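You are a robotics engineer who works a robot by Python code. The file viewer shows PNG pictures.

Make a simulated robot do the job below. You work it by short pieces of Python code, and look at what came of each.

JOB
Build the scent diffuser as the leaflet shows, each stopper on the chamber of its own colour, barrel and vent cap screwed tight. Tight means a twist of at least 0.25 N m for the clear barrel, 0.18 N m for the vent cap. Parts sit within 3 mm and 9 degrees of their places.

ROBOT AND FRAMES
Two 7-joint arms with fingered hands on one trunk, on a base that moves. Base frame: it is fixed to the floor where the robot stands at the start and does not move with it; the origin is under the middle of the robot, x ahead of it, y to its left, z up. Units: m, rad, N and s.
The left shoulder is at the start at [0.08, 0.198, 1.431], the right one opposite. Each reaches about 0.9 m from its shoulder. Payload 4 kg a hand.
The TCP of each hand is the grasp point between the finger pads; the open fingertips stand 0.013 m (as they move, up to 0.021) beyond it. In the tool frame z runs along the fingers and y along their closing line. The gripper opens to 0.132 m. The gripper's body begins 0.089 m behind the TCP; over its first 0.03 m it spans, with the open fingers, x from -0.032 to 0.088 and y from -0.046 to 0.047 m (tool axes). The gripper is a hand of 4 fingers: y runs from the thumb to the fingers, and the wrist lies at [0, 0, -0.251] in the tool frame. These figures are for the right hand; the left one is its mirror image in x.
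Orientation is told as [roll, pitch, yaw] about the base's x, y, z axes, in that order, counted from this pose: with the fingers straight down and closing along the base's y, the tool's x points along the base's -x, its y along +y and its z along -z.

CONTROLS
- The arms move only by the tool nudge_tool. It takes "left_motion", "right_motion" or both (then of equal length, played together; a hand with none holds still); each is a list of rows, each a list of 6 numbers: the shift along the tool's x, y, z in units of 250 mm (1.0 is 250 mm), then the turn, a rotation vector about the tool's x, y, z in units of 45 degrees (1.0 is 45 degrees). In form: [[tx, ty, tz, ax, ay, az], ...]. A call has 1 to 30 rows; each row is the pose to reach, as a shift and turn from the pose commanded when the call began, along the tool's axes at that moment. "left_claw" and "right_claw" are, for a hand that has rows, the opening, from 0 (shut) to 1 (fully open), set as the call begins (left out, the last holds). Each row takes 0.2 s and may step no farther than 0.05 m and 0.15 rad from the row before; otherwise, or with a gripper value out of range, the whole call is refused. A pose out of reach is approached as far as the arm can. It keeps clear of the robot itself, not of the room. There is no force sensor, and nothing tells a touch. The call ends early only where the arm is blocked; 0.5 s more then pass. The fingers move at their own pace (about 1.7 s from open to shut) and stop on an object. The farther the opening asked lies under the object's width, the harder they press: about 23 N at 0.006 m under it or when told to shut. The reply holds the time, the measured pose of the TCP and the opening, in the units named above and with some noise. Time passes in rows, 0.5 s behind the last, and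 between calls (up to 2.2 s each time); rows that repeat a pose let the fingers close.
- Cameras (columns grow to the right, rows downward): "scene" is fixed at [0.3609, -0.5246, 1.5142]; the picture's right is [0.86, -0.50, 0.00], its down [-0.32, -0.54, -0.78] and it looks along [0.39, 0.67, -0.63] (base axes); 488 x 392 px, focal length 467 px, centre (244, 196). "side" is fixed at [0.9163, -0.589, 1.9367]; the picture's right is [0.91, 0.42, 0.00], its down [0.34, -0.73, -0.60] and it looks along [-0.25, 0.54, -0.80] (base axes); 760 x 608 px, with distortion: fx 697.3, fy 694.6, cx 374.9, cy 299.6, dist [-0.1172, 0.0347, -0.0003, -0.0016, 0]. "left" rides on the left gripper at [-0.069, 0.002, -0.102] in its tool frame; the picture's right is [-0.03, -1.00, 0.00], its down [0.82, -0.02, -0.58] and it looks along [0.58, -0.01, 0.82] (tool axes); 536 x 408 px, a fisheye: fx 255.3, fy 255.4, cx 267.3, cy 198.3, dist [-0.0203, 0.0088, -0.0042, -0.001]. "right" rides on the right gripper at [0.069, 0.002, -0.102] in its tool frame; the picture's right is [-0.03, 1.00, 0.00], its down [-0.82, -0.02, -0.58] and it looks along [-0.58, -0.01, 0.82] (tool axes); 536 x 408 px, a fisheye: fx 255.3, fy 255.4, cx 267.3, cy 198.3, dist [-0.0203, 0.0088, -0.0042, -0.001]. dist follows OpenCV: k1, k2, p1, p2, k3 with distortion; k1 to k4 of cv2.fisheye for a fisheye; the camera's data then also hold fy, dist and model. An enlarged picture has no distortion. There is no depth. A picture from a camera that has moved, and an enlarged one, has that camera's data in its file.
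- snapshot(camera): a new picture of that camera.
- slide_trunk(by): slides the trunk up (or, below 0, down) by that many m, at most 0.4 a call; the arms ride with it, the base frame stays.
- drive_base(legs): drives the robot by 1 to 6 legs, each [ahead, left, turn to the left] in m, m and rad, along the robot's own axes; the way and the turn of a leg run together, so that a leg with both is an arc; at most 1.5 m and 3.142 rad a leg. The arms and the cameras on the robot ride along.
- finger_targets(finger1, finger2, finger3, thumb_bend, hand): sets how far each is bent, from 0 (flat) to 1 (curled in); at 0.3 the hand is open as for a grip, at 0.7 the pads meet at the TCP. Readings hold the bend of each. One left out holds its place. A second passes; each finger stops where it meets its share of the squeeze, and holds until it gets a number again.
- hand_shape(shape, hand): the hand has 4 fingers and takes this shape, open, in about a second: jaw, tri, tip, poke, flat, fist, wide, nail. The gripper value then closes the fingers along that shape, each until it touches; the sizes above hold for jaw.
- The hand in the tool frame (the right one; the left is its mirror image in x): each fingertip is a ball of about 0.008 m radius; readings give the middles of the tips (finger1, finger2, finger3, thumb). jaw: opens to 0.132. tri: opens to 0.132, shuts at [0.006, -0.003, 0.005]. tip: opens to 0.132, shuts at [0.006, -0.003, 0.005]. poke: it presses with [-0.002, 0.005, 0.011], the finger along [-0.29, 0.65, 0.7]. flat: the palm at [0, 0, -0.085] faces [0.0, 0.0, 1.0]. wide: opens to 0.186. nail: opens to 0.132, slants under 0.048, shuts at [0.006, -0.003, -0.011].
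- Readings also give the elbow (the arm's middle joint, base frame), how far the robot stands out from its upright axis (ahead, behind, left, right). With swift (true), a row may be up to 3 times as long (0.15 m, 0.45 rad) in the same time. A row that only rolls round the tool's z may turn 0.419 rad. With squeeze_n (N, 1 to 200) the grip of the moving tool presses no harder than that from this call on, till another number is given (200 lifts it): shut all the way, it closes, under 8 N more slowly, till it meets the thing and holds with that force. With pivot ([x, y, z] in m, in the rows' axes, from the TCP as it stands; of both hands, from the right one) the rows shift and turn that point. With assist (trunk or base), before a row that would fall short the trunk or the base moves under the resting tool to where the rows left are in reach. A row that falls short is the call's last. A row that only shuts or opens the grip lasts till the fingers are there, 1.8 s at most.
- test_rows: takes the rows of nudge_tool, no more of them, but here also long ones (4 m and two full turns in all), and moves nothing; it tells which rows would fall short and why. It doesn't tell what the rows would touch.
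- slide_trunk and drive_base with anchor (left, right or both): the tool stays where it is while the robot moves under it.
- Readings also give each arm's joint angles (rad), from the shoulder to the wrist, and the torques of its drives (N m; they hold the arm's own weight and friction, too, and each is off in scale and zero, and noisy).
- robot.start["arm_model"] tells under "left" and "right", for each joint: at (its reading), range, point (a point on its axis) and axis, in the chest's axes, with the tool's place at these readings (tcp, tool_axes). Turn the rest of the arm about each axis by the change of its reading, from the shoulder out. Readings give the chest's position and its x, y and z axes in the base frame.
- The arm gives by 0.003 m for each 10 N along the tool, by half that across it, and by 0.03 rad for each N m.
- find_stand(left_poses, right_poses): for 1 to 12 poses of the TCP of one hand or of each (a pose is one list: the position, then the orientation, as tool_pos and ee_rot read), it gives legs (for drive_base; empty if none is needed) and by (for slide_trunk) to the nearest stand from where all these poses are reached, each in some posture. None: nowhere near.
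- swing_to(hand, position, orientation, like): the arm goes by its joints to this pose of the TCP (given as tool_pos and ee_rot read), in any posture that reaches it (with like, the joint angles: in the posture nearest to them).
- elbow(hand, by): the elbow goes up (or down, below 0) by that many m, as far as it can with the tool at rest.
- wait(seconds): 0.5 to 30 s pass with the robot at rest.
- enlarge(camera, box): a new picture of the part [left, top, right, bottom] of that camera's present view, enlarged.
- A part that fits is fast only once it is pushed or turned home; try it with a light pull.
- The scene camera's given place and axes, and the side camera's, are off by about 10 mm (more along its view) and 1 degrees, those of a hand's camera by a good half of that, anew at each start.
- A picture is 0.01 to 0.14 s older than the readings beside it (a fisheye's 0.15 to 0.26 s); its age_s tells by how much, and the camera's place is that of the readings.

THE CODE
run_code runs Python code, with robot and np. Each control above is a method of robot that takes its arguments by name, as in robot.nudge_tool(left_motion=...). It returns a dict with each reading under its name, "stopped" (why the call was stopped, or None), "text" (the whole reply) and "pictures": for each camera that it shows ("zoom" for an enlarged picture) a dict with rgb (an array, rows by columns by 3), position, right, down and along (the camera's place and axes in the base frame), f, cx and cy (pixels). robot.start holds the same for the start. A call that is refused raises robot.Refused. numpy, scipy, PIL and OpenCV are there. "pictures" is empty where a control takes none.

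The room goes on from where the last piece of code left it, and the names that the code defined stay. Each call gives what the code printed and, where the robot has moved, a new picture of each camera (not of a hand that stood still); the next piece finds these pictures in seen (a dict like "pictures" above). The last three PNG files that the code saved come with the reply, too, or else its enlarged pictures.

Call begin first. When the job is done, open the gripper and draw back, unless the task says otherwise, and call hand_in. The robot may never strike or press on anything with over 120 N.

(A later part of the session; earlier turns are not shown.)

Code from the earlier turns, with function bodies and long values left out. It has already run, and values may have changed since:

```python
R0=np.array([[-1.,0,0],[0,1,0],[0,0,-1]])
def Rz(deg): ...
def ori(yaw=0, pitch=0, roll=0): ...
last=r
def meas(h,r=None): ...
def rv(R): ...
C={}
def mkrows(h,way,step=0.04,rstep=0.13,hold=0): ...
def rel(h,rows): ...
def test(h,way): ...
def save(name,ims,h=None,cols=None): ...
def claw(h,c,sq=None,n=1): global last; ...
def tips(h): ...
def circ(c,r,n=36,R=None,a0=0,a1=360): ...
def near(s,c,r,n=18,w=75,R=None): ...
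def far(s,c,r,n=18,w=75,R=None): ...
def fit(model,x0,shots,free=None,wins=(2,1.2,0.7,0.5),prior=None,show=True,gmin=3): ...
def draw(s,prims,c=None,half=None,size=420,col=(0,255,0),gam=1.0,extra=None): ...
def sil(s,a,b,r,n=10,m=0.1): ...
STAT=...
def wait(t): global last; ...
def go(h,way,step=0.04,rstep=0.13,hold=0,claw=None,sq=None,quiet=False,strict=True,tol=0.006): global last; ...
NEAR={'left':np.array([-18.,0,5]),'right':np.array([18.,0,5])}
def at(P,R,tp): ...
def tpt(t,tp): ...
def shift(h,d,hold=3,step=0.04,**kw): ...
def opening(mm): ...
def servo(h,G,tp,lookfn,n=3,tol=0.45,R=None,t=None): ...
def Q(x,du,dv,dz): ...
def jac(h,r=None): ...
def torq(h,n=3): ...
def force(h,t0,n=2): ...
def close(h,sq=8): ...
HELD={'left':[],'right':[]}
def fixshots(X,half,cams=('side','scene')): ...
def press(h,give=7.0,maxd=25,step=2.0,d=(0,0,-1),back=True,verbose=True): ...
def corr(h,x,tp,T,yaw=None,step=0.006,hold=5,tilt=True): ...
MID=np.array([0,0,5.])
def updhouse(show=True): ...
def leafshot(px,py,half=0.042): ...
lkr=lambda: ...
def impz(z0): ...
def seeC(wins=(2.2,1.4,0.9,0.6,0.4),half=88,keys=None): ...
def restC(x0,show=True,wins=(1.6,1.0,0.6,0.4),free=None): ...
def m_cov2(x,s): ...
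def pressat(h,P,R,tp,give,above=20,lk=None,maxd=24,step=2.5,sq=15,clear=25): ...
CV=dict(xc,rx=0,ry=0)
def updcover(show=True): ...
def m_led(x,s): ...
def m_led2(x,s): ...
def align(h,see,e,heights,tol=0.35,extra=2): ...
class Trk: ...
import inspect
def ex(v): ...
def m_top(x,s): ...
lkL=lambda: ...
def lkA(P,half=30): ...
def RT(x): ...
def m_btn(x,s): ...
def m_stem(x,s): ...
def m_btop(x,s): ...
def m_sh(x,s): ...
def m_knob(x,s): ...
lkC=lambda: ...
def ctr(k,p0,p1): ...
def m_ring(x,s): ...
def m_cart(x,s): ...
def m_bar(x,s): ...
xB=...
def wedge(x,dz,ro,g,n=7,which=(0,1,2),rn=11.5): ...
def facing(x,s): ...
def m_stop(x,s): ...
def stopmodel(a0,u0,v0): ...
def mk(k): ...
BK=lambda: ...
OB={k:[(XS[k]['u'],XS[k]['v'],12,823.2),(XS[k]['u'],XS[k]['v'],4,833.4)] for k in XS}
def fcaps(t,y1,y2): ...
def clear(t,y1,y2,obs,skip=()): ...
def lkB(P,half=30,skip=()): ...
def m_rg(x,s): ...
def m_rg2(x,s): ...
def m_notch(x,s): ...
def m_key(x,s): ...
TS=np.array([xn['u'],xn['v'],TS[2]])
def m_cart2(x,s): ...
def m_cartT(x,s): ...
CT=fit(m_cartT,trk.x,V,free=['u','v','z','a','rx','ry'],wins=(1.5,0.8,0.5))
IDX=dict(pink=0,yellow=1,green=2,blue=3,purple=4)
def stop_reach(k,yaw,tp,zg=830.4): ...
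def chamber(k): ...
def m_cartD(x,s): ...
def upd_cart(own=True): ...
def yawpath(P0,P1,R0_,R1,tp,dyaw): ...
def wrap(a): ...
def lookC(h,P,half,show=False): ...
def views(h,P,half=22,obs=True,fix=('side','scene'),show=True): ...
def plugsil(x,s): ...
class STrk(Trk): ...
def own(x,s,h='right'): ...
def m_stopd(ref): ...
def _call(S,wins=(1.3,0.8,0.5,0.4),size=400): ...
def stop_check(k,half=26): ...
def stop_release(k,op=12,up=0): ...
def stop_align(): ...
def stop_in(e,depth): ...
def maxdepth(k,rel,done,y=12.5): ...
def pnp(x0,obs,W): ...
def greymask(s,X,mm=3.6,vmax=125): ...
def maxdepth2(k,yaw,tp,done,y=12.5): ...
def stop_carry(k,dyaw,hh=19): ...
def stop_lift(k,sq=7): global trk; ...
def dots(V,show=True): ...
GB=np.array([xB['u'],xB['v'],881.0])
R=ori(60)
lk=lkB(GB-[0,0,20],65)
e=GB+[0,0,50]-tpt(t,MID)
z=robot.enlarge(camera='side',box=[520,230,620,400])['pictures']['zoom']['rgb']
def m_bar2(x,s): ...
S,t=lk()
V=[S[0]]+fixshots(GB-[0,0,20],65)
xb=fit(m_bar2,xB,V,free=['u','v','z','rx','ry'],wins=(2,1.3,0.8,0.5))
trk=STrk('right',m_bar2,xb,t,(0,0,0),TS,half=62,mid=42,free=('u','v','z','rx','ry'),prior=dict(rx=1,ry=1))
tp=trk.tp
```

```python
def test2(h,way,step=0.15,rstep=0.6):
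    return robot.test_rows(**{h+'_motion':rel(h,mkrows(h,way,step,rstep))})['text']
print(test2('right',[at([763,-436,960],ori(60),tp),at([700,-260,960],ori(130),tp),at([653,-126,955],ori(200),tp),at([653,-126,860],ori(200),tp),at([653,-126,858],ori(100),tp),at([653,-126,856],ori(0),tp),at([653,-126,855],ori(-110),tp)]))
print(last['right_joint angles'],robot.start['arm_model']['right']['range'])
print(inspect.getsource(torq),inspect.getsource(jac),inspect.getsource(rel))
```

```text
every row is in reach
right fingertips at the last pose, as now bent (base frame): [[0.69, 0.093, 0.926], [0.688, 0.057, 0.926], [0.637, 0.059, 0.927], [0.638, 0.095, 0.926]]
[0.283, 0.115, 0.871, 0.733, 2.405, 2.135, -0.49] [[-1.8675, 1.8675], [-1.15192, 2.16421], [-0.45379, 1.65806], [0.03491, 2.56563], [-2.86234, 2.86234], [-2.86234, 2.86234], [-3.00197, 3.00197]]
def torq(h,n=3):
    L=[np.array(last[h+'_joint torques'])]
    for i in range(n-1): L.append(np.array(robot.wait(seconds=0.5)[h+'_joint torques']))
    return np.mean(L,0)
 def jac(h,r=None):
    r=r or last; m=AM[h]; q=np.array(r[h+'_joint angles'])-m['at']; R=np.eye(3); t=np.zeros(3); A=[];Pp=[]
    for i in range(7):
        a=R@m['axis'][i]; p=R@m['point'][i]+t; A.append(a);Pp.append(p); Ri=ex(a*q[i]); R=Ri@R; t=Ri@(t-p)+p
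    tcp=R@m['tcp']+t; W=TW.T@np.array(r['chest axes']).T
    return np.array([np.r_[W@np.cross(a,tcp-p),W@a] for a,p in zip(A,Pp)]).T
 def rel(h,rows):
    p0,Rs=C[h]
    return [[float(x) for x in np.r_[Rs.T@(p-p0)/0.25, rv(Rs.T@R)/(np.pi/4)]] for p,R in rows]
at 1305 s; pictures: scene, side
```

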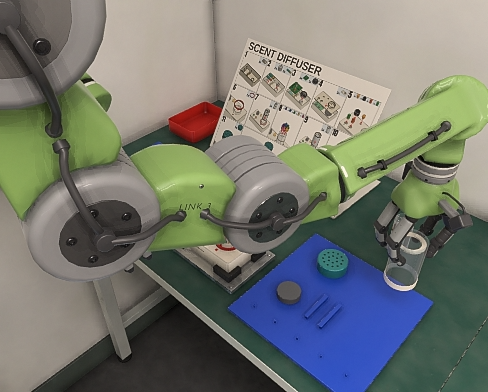

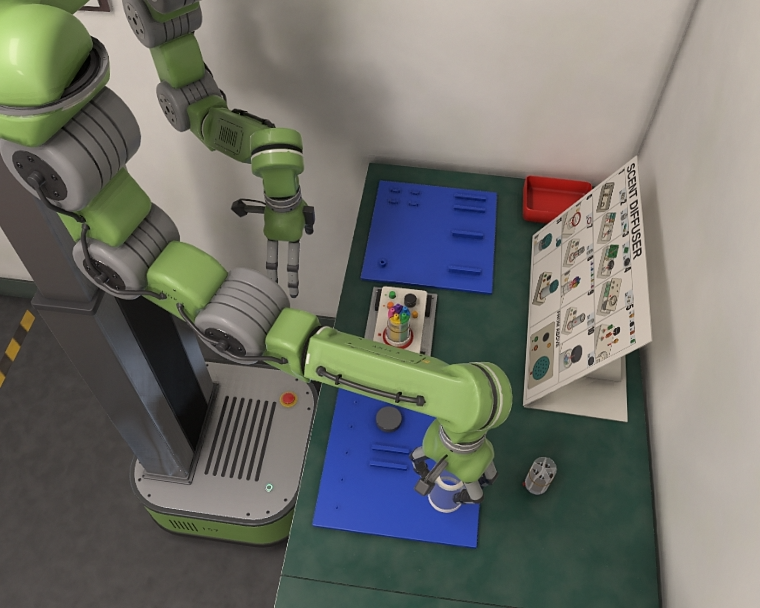

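```python
HELD['right']=[(trk.tp+[0,0,-15],trk.tp+[0,0,-80],31)]
go('right',[at([763,-436,962],ori(60),tp),at([700,-260,962],ori(130),tp),at([652,-125,958],ori(198),tp)],step=0.025,hold=5,quiet=True)
def m_sock(x,s):
    c=[x['u'],x['v'],864.28]; return [near(s,c,23.3,16,75),near(s,[x['u'],x['v'],864.28],21.6,12,60)]+sil(s,[x['u'],x['v'],857],[x['u'],x['v'],863.5],23.39,4,0.1)
V,t=views('right',TS,36,show=True)
F=updcover()
xs=fit(m_sock,dict(u=TS[0],v=TS[1]),V[1:],wins=(1.3,0.8,0.5)); print(Q(CV,-0.05,-35.94,13))
save('b.png',[draw(s,m_sock(xs,s),TS,36,400,gam=0.8) for s in V])
trk.T=np.array([CT['u'],CT['v'],936.3]); e=trk(wins=(2.5,1.5,0.8,0.5))
```

```text
loc right [ 656.9 -124.5 1034.8] -cmd [ 4.9 -0.3  0.8] [-0.05  0.11  0.04] -meas [-0.1 -0.4 -0.6] [0.04 0.02 0.04] inl 278/726
u=653.55(±0.03) v=-89.60(±0.05) a=-0.74(±0.04) | inl 177/302 med 0.09
u=653.05(±0.05) v=-125.84(±0.06) | inl 63/108 med 0.09
[ 653.0371 -125.5394  864.2847]
tip-target [ 3.39  1.49 22.62] tilt 0.1 0.5 dyaw 137.9 inhand [-0.5  0.2 75.4] own [-0.6 -0.3  0.2] give [5.3 0.5 0.4]
at 1311 s; pictures: scene, right, side, b.png, a.png
```

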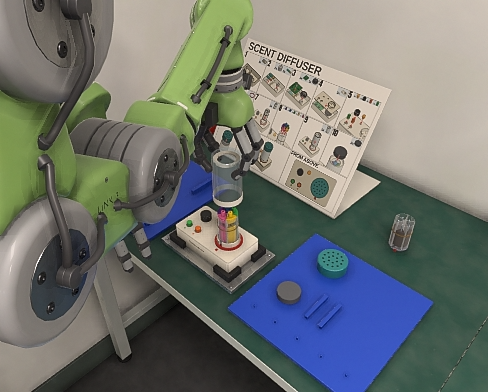

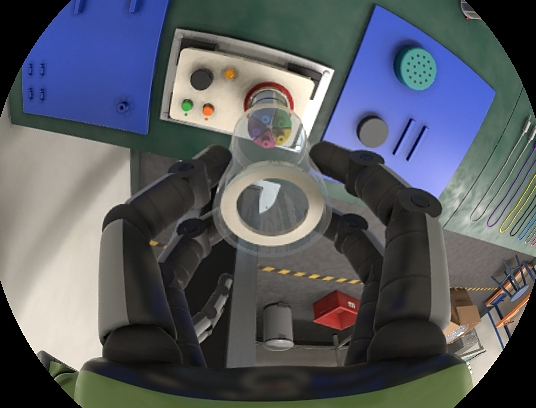

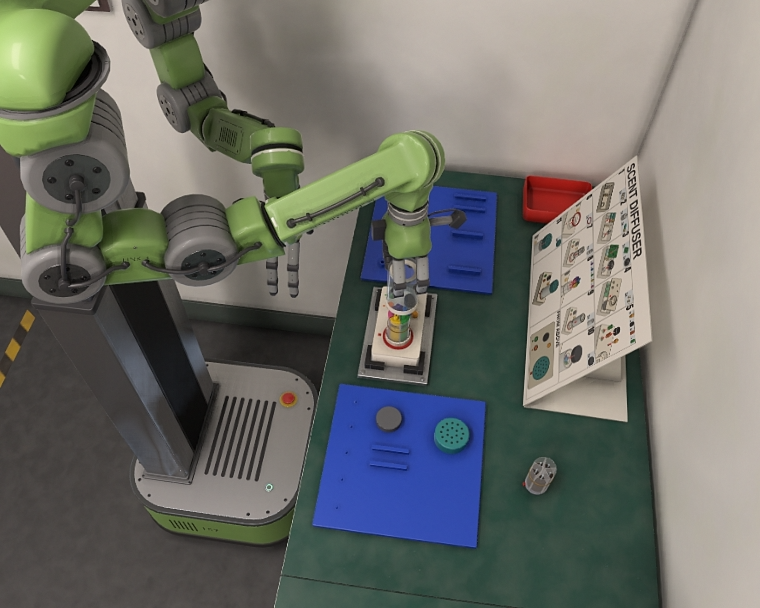

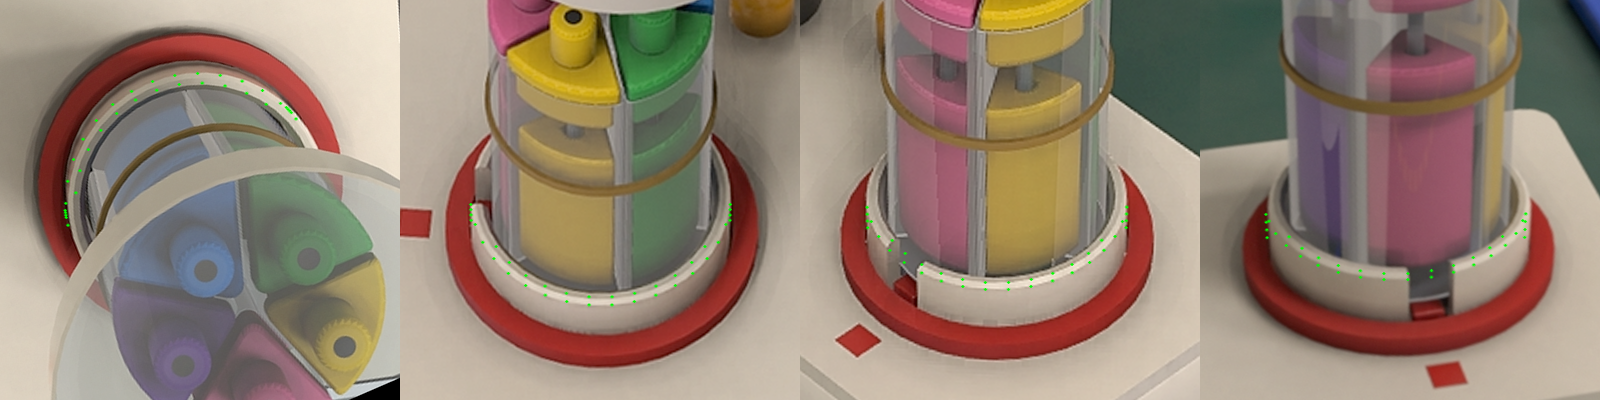

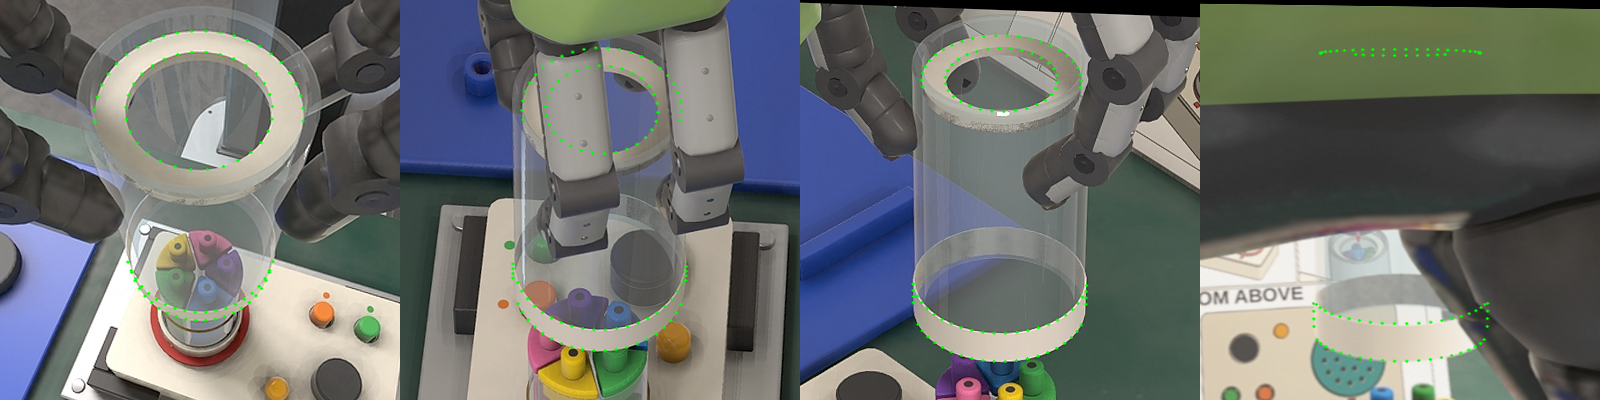

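```python
TS=np.array([653.05,-125.7,864.28]); trk.T=TS
corr('right',trk.x,trk.tp,[653.3,-125.7,942]); e=trk()
t0=torq('right',2)
for z in (50,24,9):
    shift('right',[-e[0]*0.8,-e[1]*0.8,z-e[2]],step=0.005,hold=4); e=trk(); print(force('right',t0)[:3].round(1))
```

```text
tip-target [-0.64 -1.72 76.8 ] tilt 0.1 -0.1 dyaw 137.8 inhand [-0.5  0.2 75.3] own [-0.3 -0.4 -0. ] give [ 4.1 -1.4 -0.7]
tip-target [-1.61  0.63 49.99] tilt -0.1 0.1 dyaw 137.8 inhand [-1.   0.4 75.4] own [-0.7 -0.7  0. ] give [ 3.  -0.1 -0.5]
[-0.3 -0.   0.2]
tip-target [-1.75 -0.42 23.9 ] tilt 0.1 0.0 dyaw 137.8 inhand [-0.6  0.2 75.3] own [-0.1 -0.5  0.4] give [ 1.4 -1.  -0.7]
[-0.8 -0.3  0.2]
tip-target [1.55 0.76 9.77] tilt 0.1 -0.0 dyaw 137.8 inhand [-0.5  0.2 75.3] own [-0.1 -0.6  0.2] give [ 3.2 -0.2 -0. ]
[-0.3 -0.3  0. ]
at 1323 s; pictures: scene, right, left, side, a.png
```

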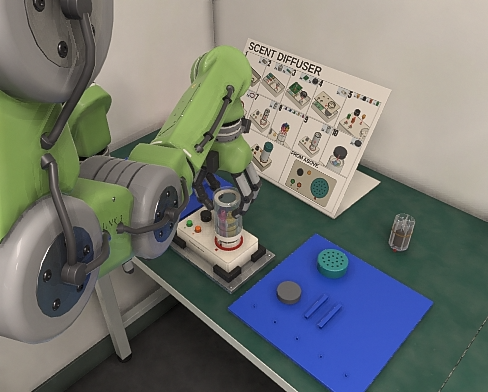

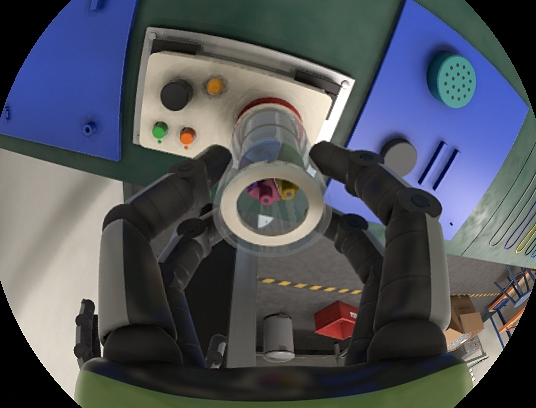

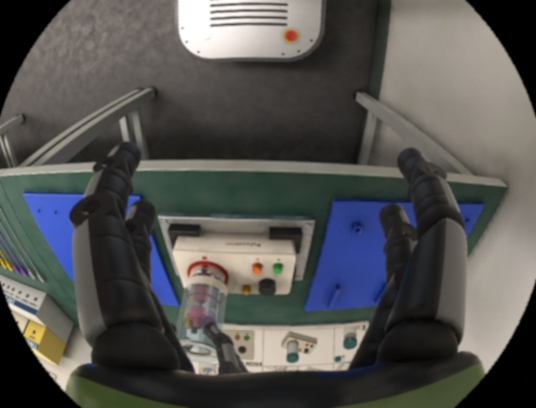

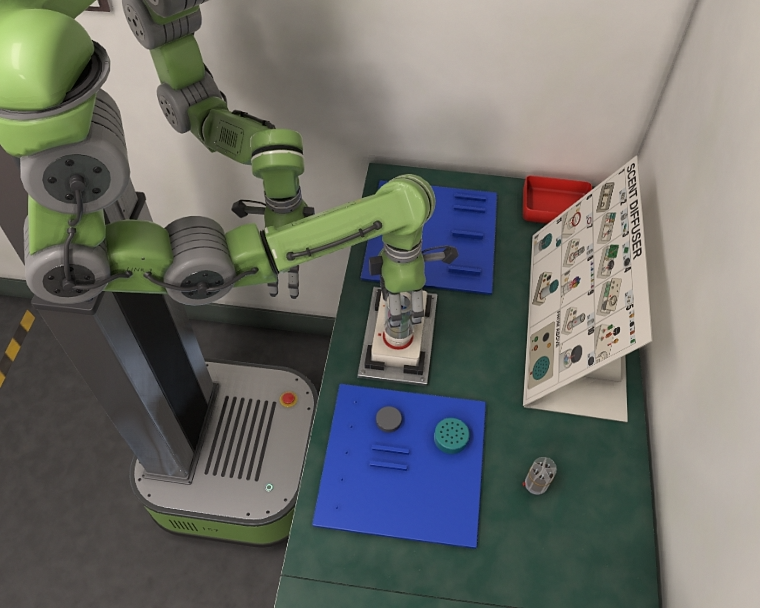

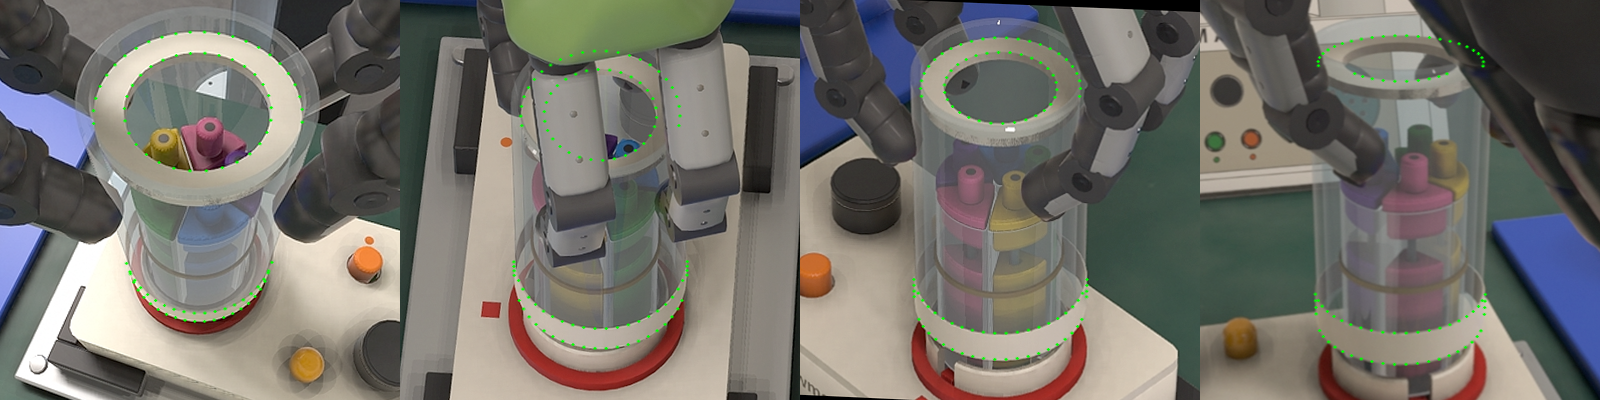

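```python
e=align('right',trk,e,[5,2.2],tol=0.35,extra=2)
t0=torq('right',3)
for i in range(5):
    shift('right',[-e[0]*0.5,-e[1]*0.5,-e[2]-1.2] if i==0 else [0,0,-1.8],step=0.001,hold=4); fz=force('right',t0); print(fz.round(2)); e=trk()
    if fz[2]<-3.5: break
```

```text
tip-target [-0.53 -1.52  5.72] tilt -0.1 -0.4 dyaw 137.8 inhand [-0.2  0.4 75.1] own [-0.1  0.1  0.4] give [ 2.2 -1.7  0.6]
tip-target [0.41 0.18 1.7 ] tilt -0.0 -0.4 dyaw 137.8 inhand [-0.2  0.4 75.2] own [-0.1 -0.3 -0. ] give [ 2.5 -1.4  0.1]
tip-target [ 0.74 -0.28  1.43] tilt -0.0 -0.4 dyaw 137.9 inhand [-0.3  0.4 75.2] own [-0.2 -0.4  0. ] give [ 3.2 -1.7  0.1]
tip-target [-0.01  0.19  0.64] tilt 0.0 -0.1 dyaw 137.9 inhand [-0.5  0.3 75.2] own [-0.  -0.5  0.2] give [ 3.3 -1.4 -0.3]
[-0.31 -1.28  0.24  0.21  0.    0.06]
tip-target [-0.69 -0.24 -0.94] tilt -0.0 -0.1 dyaw 137.9 inhand [-0.2  0.3 75. ] own [ 0.  -0.4  0.5] give [ 2.4 -1.9 -0.3]
[-1.09 -0.97  0.14  0.32 -0.12  0.05]
tip-target [-0.94 -0.29 -2.92] tilt -0.1 -0.0 dyaw 137.8 inhand [-0.4  0.2 75.1] own [-0.   0.4  0. ] give [ 2.3 -1.6 -0.3]
[ 0.51 -1.14 -3.27  0.22 -0.06  0.01]
tip-target [-0.91 -0.41 -2.96] tilt -0.1 0.1 dyaw 137.8 inhand [-0.5  0.2 74.6] own [0.2 0.3 0.2] give [ 2.5 -1.8  0.9]
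[-0.29  0.46 -5.28  0.21 -0.11  0.05]
tip-target [-0.65 -0.15 -2.9 ] tilt -0.1 0.0 dyaw 137.8 inhand [-0.7  0.3 74.6] own [0. 0. 0.] give [ 2.7 -1.5  2.8]
at 1340 s; pictures: scene, right, side, a.png
```

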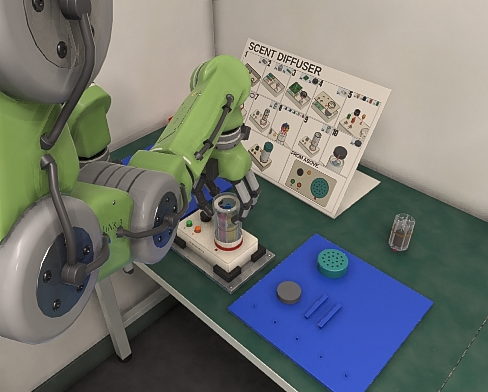

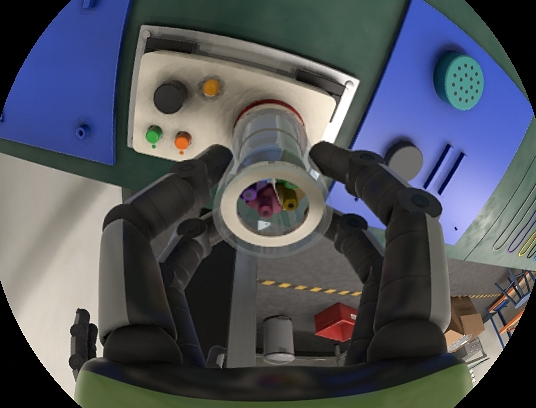

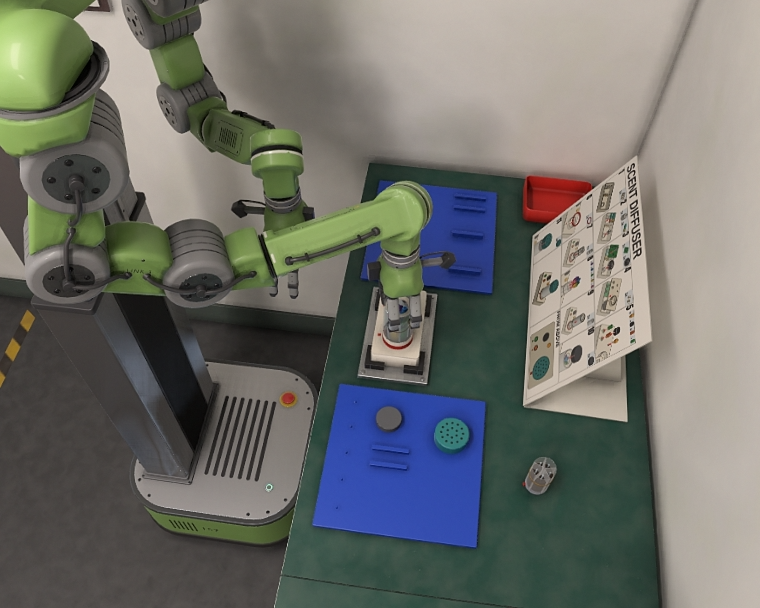

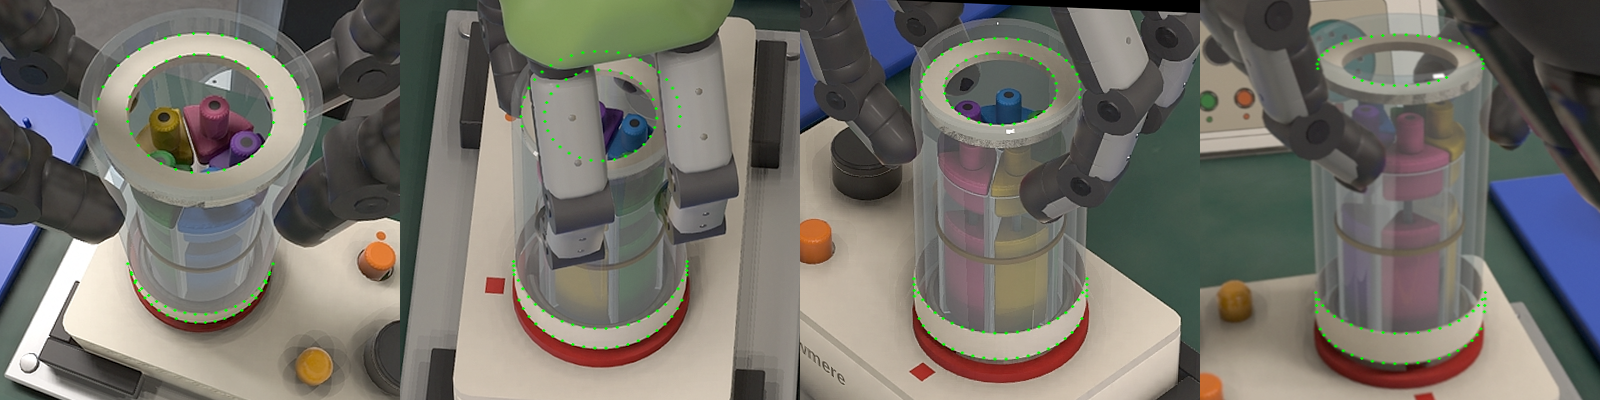

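```python
def yawof(R): 
    M=R@R0.T; return np.degrees(np.arctan2(M[1,0],M[0,0]))
TURN=0
def screw(dy,dz,tp,n=3,rstep=0.07,d=(0,0)):
    global TURN
    P=tpt(C['right'],tp)+[d[0],d[1],dz]
    go('right',[at(P,Rz(dy)@C['right'][1],tp)],rstep=rstep,hold=3,quiet=True,tol=0.02); TURN+=dy
    q=torq('right',n); p,R=meas('right'); J=jac('right'); 
    w=1/np.array([.4,.4,.4,.4,.06,.06,.06]); A=np.vstack([(J.T*w[:,None]),np.c_[np.zeros((3,3)),np.eye(3)/0.5]]); f=np.linalg.lstsq(A,np.r_[(q-t0)*w,0,0,0],rcond=None)[0]
    print('turn %.0f'%TURN,'q7 torque %.3f'%(q[6]-t0[6]),'lag %.2f'%np.degrees(rv(R@C['right'][1].T))[2],'F',f[:3].round(1),'dpos',((p-C['right'][0])*1000).round(1),'z %.1f'%(p[2]*1000),'w %.1f'%(last['right_grip_width']*1000))
    return q[6]-t0[6]
tpb=trk.tp.copy(); print(t0)
for i in range(3):
    tq=screw(-25,-0.3,tpb); e=trk()
    if abs(tq)>0.3: break
```

```text
[-0.0367  8.3667 11.6233  6.79    0.06   -0.04    0.1067]
turn -25 q7 torque -0.003 lag 0.36 F [ 2.4  1.1 -7.7] dpos [ 2.2 -1.6  3.3] z 936.2 w 36.6
tip-target [-0.26  0.02 -3.35] tilt 0.0 0.2 dyaw 113.3 inhand [-0.9  0.4 74.3] own [-0.1 -0.1  0.8] give [ 3.3 -1.3  2.3]
turn -50 q7 torque 0.013 lag 0.31 F [ 1.2 -0.9 -5.5] dpos [ 3.4 -2.   3.2] z 935.8 w 36.6
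tip-target [ 0.09 -0.04 -3.73] tilt -0.0 -0.0 dyaw 88.2 inhand [-0.9  0.3 74.8] own [0.  0.3 0.1] give [ 3.7 -1.4  2.7]
turn -75 q7 torque -0.023 lag 0.33 F [ 2.  -0.3 -5.9] dpos [ 3.8 -2.2  3.4] z 935.7 w 36.7
tip-target [ 0.05 -0.06 -3.97] tilt -0.2 0.1 dyaw 63.3 inhand [-0.8  0.3 75. ] own [0.1 0.4 0.1] give [ 4.  -1.5  3. ]
at 1351 s; pictures: scene, right, side, a.png
```

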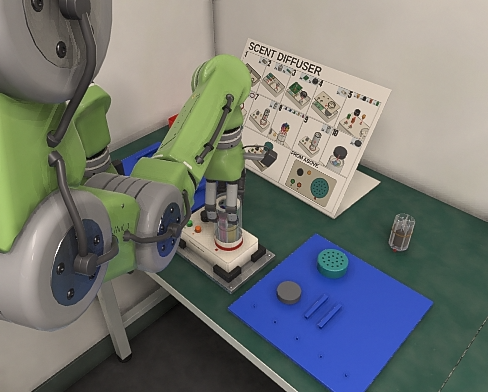

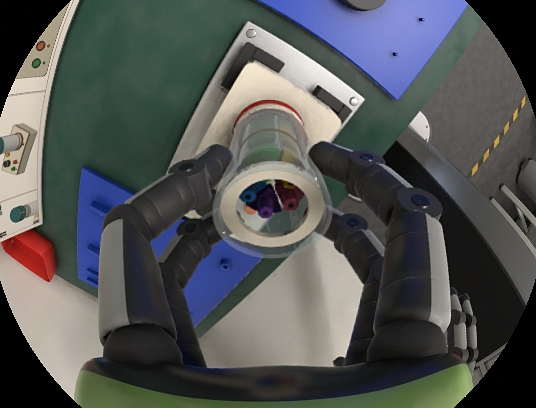

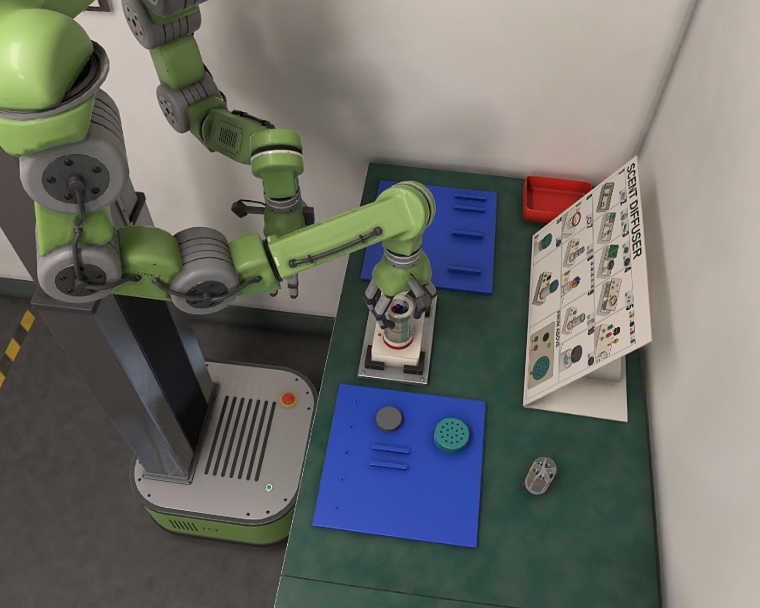

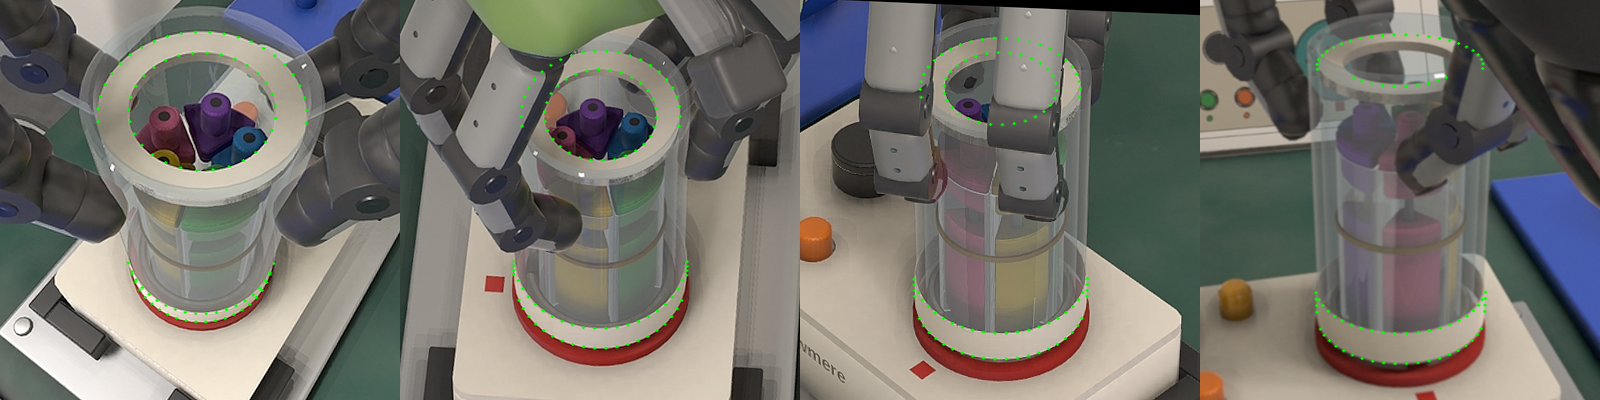

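```python
for i in range(9):
    tq=screw(-25,-0.3,tpb,n=2)
    if i%3==2 or abs(tq)>0.12: e=trk()
    if abs(tq)>0.12: break
print(yawof(C['right'][1]),last['right_joint angles'])
```

```text
turn -100 q7 torque 0.008 lag 0.12 F [-0.2  0.5 -7.5] dpos [ 3.7 -1.9  3.3] z 935.3 w 36.8
turn -125 q7 torque 0.003 lag 0.14 F [ 1.1  1.1 -8.1] dpos [ 2.8 -1.3  2. ] z 933.7 w 37.3
turn -150 q7 torque -0.032 lag -0.01 F [ 1.2  1.5 -6.1] dpos [ 2.8 -1.3  2.2] z 933.6 w 37.2
tip-target [-0.18 -0.07 -4.5 ] tilt -0.2 0.1 dyaw -12.1 inhand [-0.7  0.3 74.7] own [-0.   0.5  0.7] give [ 3.5 -1.2  3. ]
turn -175 q7 torque 0.003 lag 0.35 F [ 0.3  0.4 -8. ] dpos [ 2.9 -1.7  3.5] z 934.6 w 37.2
turn -200 q7 torque -0.002 lag 0.31 F [ 0.7  0.7 -6.1] dpos [ 2.8 -2.   3.7] z 934.5 w 37.2
turn -225 q7 torque 0.008 lag 0.44 F [ 2.7 -0.1 -6.8] dpos [ 3.  -2.3  3.7] z 934.2 w 37.2
tip-target [-0.4  -0.19 -5.19] tilt -0.1 0.0 dyaw -86.8 inhand [-0.4  0.1 74.4] own [0.4 0.1 0.8] give [ 3.3 -1.7  3. ]
turn -250 q7 torque -0.002 lag 0.18 F [ 2.1  1.4 -7.3] dpos [ 4.  -1.5  4.3] z 934.5 w 37.2
turn -275 q7 torque 0.003 lag 0.08 F [ 2.6  1.4 -9.8] dpos [ 3.9 -1.6  4.2] z 934.1 w 37.2
turn -300 q7 torque -0.027 lag -0.01 F [ 1.6  3.5 -9.8] dpos [ 3.3 -1.6  2.6] z 932.2 w 37.2
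tip-target [-0.3  -0.07 -5.66] tilt -0.2 -0.0 dyaw -162.2 inhand [-0.5  0.  74.1] own [ 0.1 -0.5  0.8] give [ 3.2 -1.3  3.1]
-101.99945474125437 [-0.452, -0.044, 0.469, 1.461, 2.232, 2.398, 2.897]
at 1378 s; pictures: scene, right, side, a.png
```

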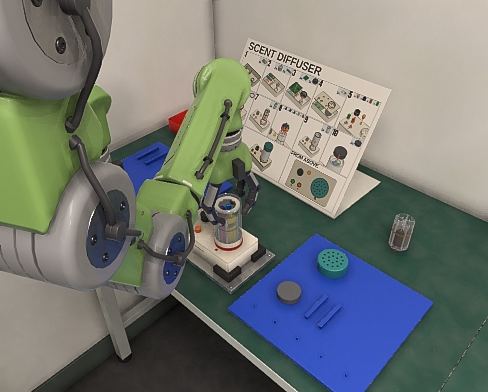

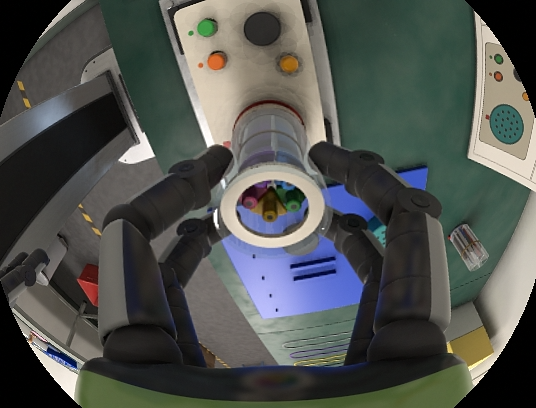

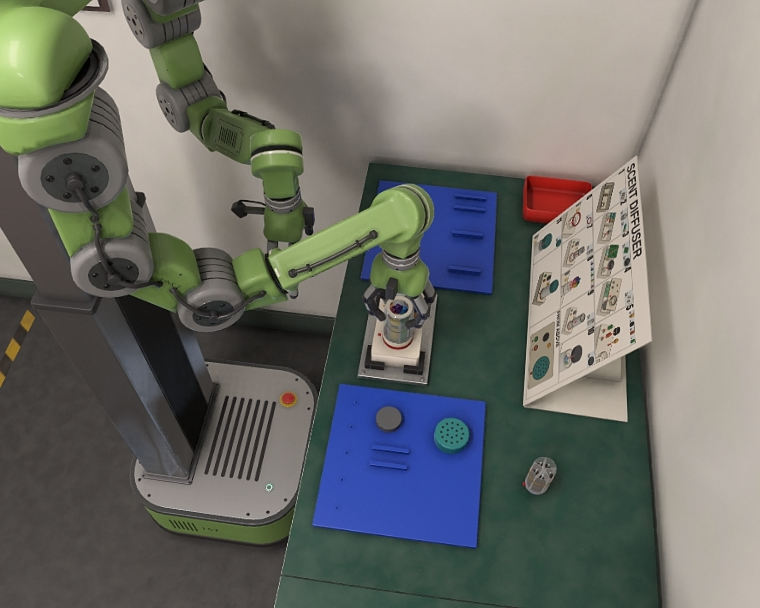

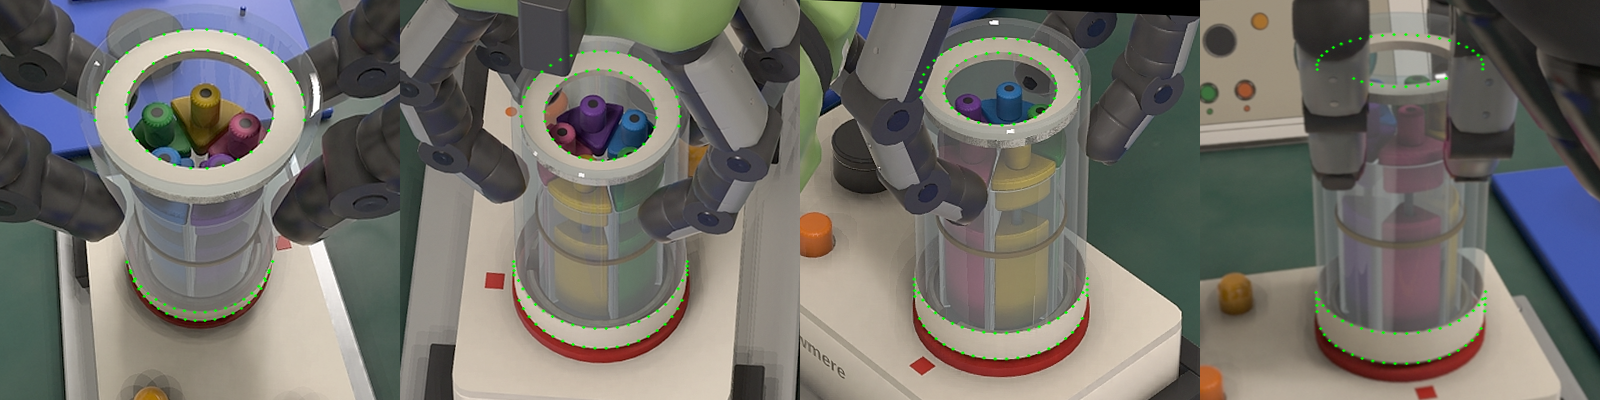

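```python
def rewind(dy,op,Gz,sq,unload=3.0,centre=None):
    """let go, turn the open hand back by dy, centre it on the part and grip again"""
    shift('right',[0,0,unload],step=0.002,hold=2)
    claw('right',opening(op)); wait(0.5)
    P=tpt(C['right'],MID); R=C['right'][1]; n=int(np.ceil(abs(dy)/80))
    go('right',[at(P,Rz(dy*i/n)@R,MID) for i in range(1,n+1)],hold=4,quiet=True)
    G=np.array([centre[0],centre[1],Gz]); H0=HELD['right']
    t=servo('right',G,MID,lambda:lookC('right',G-[0,0,30],60),n=3,tol=0.55)
    tz=torq('right',3); close('right',sq); return tz
t0=rewind(300,60,TS[2]-5.66+70.5,18,centre=[652.75,-125.8])
V,t=views('right',TS+[0,0,40],62,show=False); trk.keep(dict(trk.x),t); e=trk(); tpb=trk.tp.copy()
screw(-25,-1.8,tpb,n=2)
for i in range(11):
    tq=screw(-25,-0.22,tpb,n=2)
    if i%3==2 or abs(tq)>0.1: e=trk()
    if abs(tq)>0.1: break
print(yawof(C['right'][1]),last['right_joint angles'])
```

```text
err [ 0.62 -0.9  -1.12]
 err [-0.26  0.12  2.73]
 err [-0.02 -0.01 -0.66]
 err [-0.23  0.25 -0.09]
closed 0.037 [[18.3, 26.7, 5.5], [-17.8, 25.7, 4.6], [-17.8, -26.2, 5.2], [18.3, -25.3, 4.9]]
tip-target [-0.62 -0.93 -5.28] tilt -0.1 0.1 dyaw -162.1 inhand [-0.8  0.1 74.7] own [0.2 0.3 0.2] give [ 3.5 -1.4  0.1]
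turn -325 q7 torque -0.015 lag 0.31 F [-2.  -0.1 -1.9] dpos [ 1.6 -1.   1.4] z 933.2 w 38.0
turn -350 q7 torque 0.010 lag 0.20 F [ 0.1  1.3 -3. ] dpos [ 1.7 -0.5  1.4] z 932.9 w 38.0
turn -375 q7 torque -0.000 lag 0.16 F [-0.9  0.9 -2.1] dpos [ 1.7 -0.4  1.4] z 932.7 w 38.0
turn -400 q7 torque 0.020 lag 0.12 F [ 0.   0.9 -4.3] dpos [ 4.1 -1.3  0.5] z 931.6 w 38.0
tip-target [-0.85 -0.59 -5.97] tilt -0.1 0.0 dyaw 98.0 inhand [-0.8  0.1 74.3] own [ 0.4 -0.4 -0.3] give [ 3.1 -1.4  1.5]
turn -425 q7 torque 0.000 lag 0.14 F [ 1.3 -0.5 -2.6] dpos [ 4.1 -1.3  0.6] z 931.5 w 38.3
turn -450 q7 torque 0.005 lag 0.28 F [-0.2  0.9 -2.2] dpos [ 2.  -1.6  0.3] z 931.0 w 38.1
turn -475 q7 torque -0.025 lag 0.24 F [ 0.   1.  -2.5] dpos [ 2.2 -1.5  0.4] z 930.8 w 38.1
tip-target [-0.78 -1.   -6.62] tilt -0.1 -0.0 dyaw 22.9 inhand [-1.4 -0.1 74.1] own [0.3 0.9 0. ] give [ 2.7 -1.4  1.4]
turn -500 q7 torque 0.050 lag -0.03 F [ 2.4  0.3 -5.3] dpos [ 2.1 -0.7  0.2] z 930.4 w 38.1
turn -525 q7 torque -0.040 lag 0.33 F [-0.1  1.4 -2.9] dpos [ 2.1 -0.4  0.3] z 930.3 w 38.1
turn -550 q7 torque -0.030 lag 0.12 F [ 2.1 -0.1 -5.8] dpos [ 2.3 -0.6  0.1] z 929.9 w 38.1
tip-target [-0.67 -1.07 -7.28] tilt -0.1 -0.0 dyaw -52.1 inhand [-1.2  0.1 73.9] own [ 0.4  0.7 -0.2] give [ 3.  -1.   1.1]
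turn -575 q7 torque -0.005 lag -0.14 F [ 0.2 -2.1 -3. ] dpos [ 2.7 -1.5  1.7] z 931.3 w 38.1
turn -600 q7 torque -0.015 lag -0.01 F [ 0.8  1.6 -3.9] dpos [ 2.7 -1.4  1.8] z 931.1 w 37.9
-101.99945474125433 [-0.449, -0.024, 0.426, 1.477, 2.244, 2.388, 2.904]
at 1434 s; pictures: scene, side, a.png
```

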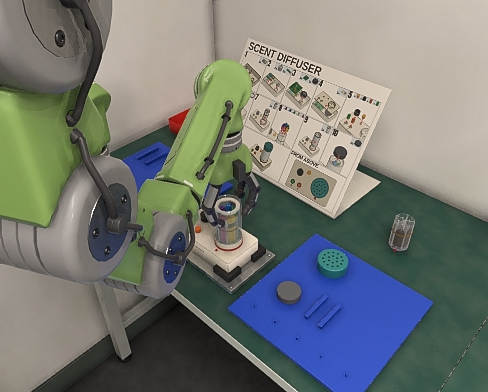

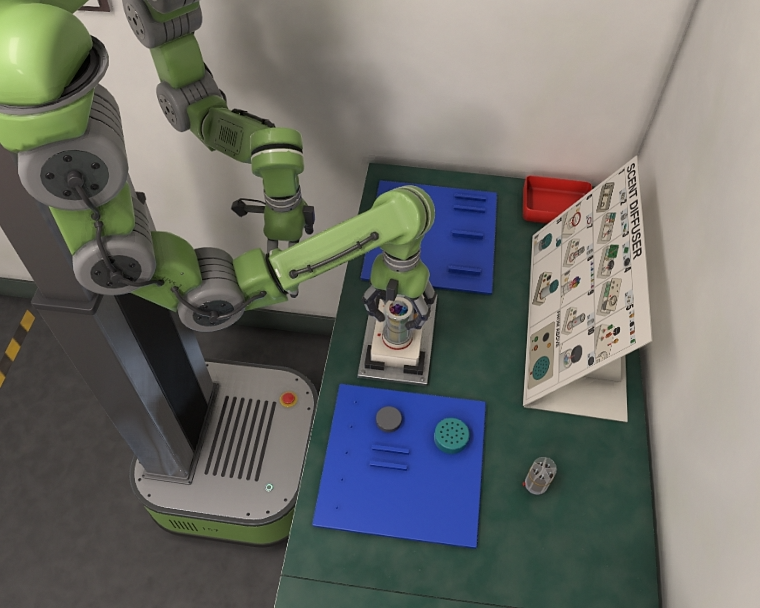

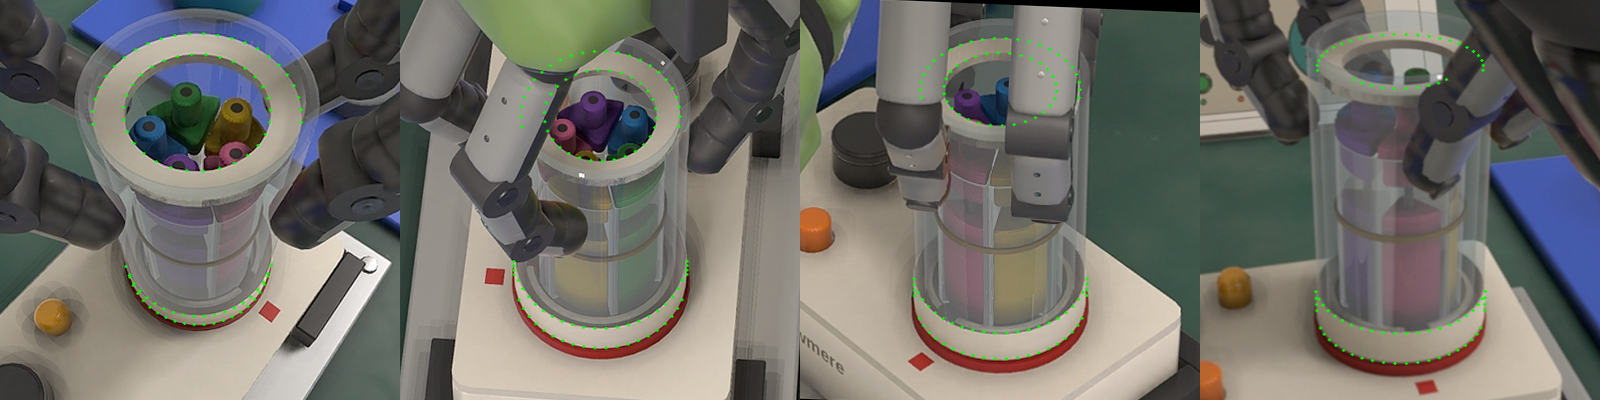

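```python
e=trk(); c=Q(trk.x,0,0,0)
t0=rewind(250,60,c[2]+70.5,11,unload=1.2,centre=c[:2])
V,t=views('right',TS+[0,0,40],62,show=False); trk.keep(dict(trk.x),t); e=trk(); tpb=trk.tp.copy()
tq=screw(-20,-1.6,tpb,n=2)
for i in range(22):
    tq=screw(-20 if TURN>-655 else -8,-0.17 if TURN>-655 else -0.07,tpb,n=2,rstep=0.05)
    if abs(tq)>0.1: break
e=trk()
print(yawof(C['right'][1]),last['right_joint angles'])
```

```text
tip-target [-0.93 -1.07 -7.64] tilt -0.1 -0.0 dyaw -102.5 inhand [-1.1  0.2 74. ] own [0.2 0.5 0.6] give [ 3.2 -0.9  1.3]
 err [ 0.52 -1.25  1.09]
 err [-0.41 -0.03  0.88]
 err [-0.23 -0.15 -0.34]
closed 0.0382 [[18.9, 25.9, 4.4], [-17.7, 26.7, 5.2], [-18.4, -27.3, 5.0], [20.0, -27.5, 4.9]]
tip-target [-0.82 -1.15 -7.61] tilt -0.1 0.0 dyaw -102.5 inhand [-0.6 -0.5 75.4] own [0.1 0.8 0. ] give [ 3.4 -1.1 -0.4]
turn -620 q7 torque 0.030 lag 0.15 F [ 0.3 -1.5  0.3] dpos [ 3.  -0.3  1.7] z 932.6 w 38.8
turn -640 q7 torque 0.055 lag -0.14 F [-2.2  0.8 -1.2] dpos [ 2.6 -0.1  1.7] z 932.4 w 38.5
turn -660 q7 torque 0.105 lag 0.04 F [ 1.  -1.1 -1.8] dpos [ 2.8 -0.3  1.6] z 932.2 w 38.8
tip-target [-0.87 -1.22 -8.09] tilt -0.1 -0.0 dyaw -162.4 inhand [-1.1 -0.6 75.3] own [0.2 1.1 0.1] give [ 3.3 -1.4  0.9]
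88.00054525874572 [-0.45, -0.234, 0.899, 1.098, 2.353, 2.213, -0.297]
at 1459 s; pictures: scene, right, side, a.png
```

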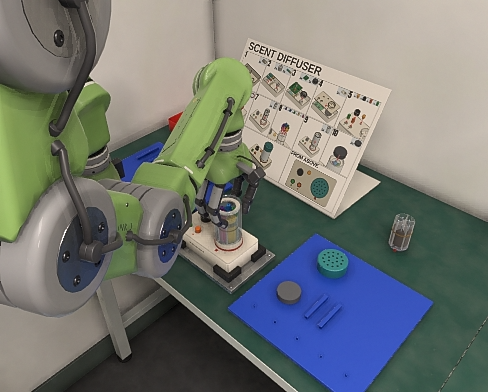

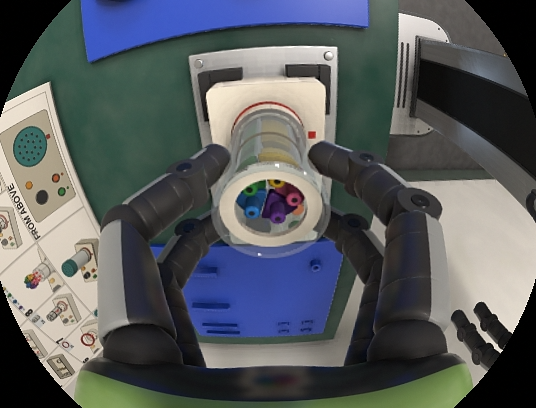

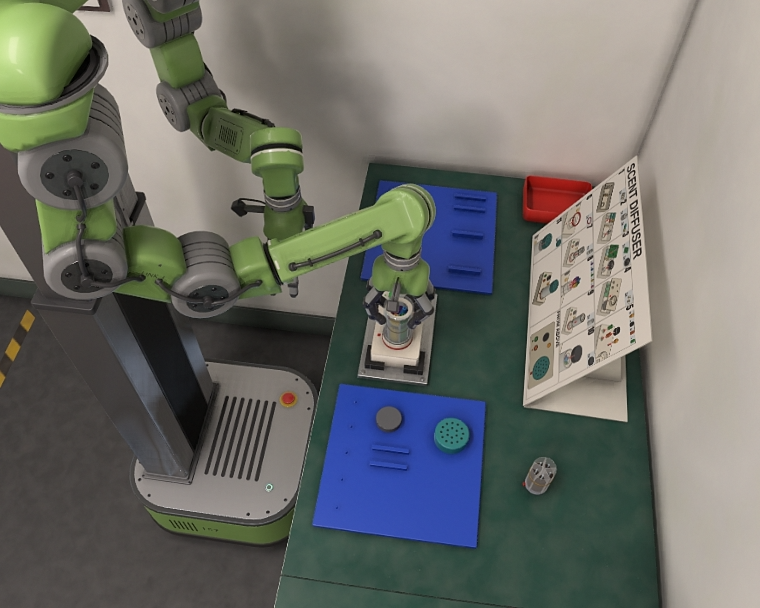

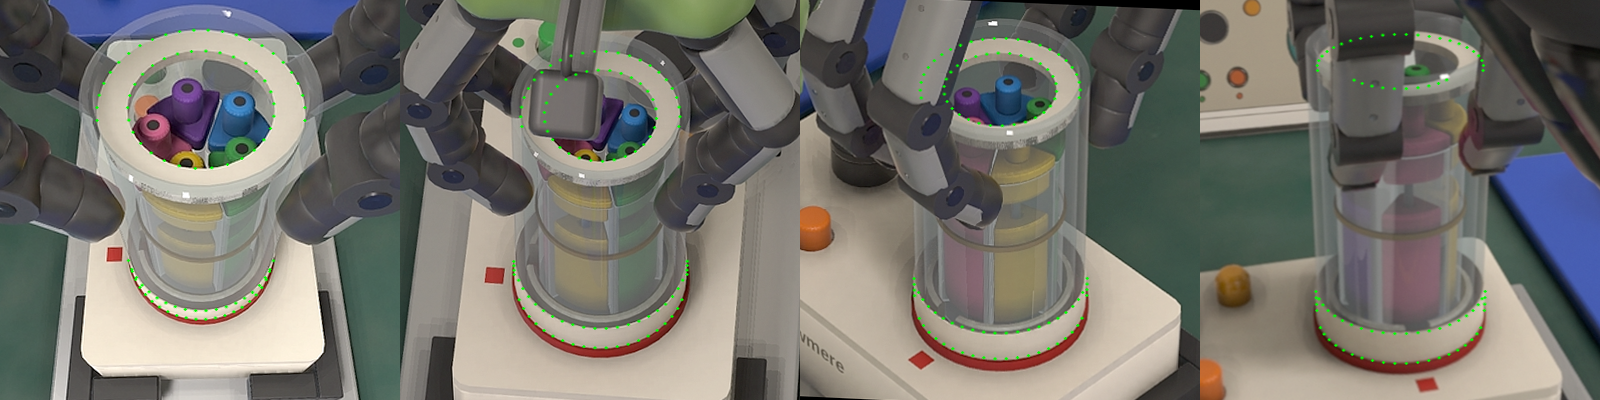

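```python
print(t0[6])
for i in range(16):
    tq=screw(-8,-0.07,tpb,n=4,rstep=0.04)
    if abs(tq)>0.36: break
e=trk()
print(yawof(C['right'][1]),last['right_joint angles'],tips('right'))
```

```text
0.03
turn -668 q7 torque 0.073 lag 0.07 F [ 1.3 -0.7 -1.8] dpos [ 2.9 -0.4  1.6] z 932.1 w 38.8
turn -676 q7 torque 0.075 lag 0.05 F [ 2.  -1.9 -1.7] dpos [ 2.7 -2.1  1.8] z 932.2 w 38.8
turn -684 q7 torque 0.045 lag 0.37 F [ 1.2 -1.3  0.9] dpos [ 2.7 -2.   1.9] z 932.3 w 38.9
turn -692 q7 torque 0.065 lag 0.24 F [ 1.4 -0.1 -1.5] dpos [ 2.6 -1.7  1.7] z 932.0 w 38.9
turn -700 q7 torque 0.103 lag -0.01 F [ 1.4 -0.7 -1.4] dpos [ 2.6 -1.9  1.8] z 932.0 w 38.8
turn -708 q7 torque 0.158 lag 0.31 F [ 1.7 -0.8 -1.8] dpos [ 2.6 -1.8  1.7] z 931.9 w 38.8
turn -716 q7 torque 0.262 lag 0.58 F [ 0.9 -2.2 -1.7] dpos [ 2.6 -1.8  1.7] z 931.8 w 39.2
turn -724 q7 torque 0.382 lag 0.90 F [-0.1 -2.  -1.4] dpos [ 2.4 -1.8  1.7] z 931.7 w 39.1
tip-target [-0.75 -1.02 -8.68] tilt -0.1 -0.0 dyaw 134.3 inhand [-1.8 -0.  75.2] own [-0.1  1.   0.3] give [ 2.7 -1.5  0.8]
24.00054525874572 [-0.445, -0.164, 0.74, 1.229, 2.313, 2.286, 0.754] [[18.7, 26.0, 4.3], [-18.2, 27.1, 4.5], [-18.4, -27.3, 5.0], [17.7, -26.3, 5.2]]
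at 1487 s; pictures: scene, right, side, a.png
```

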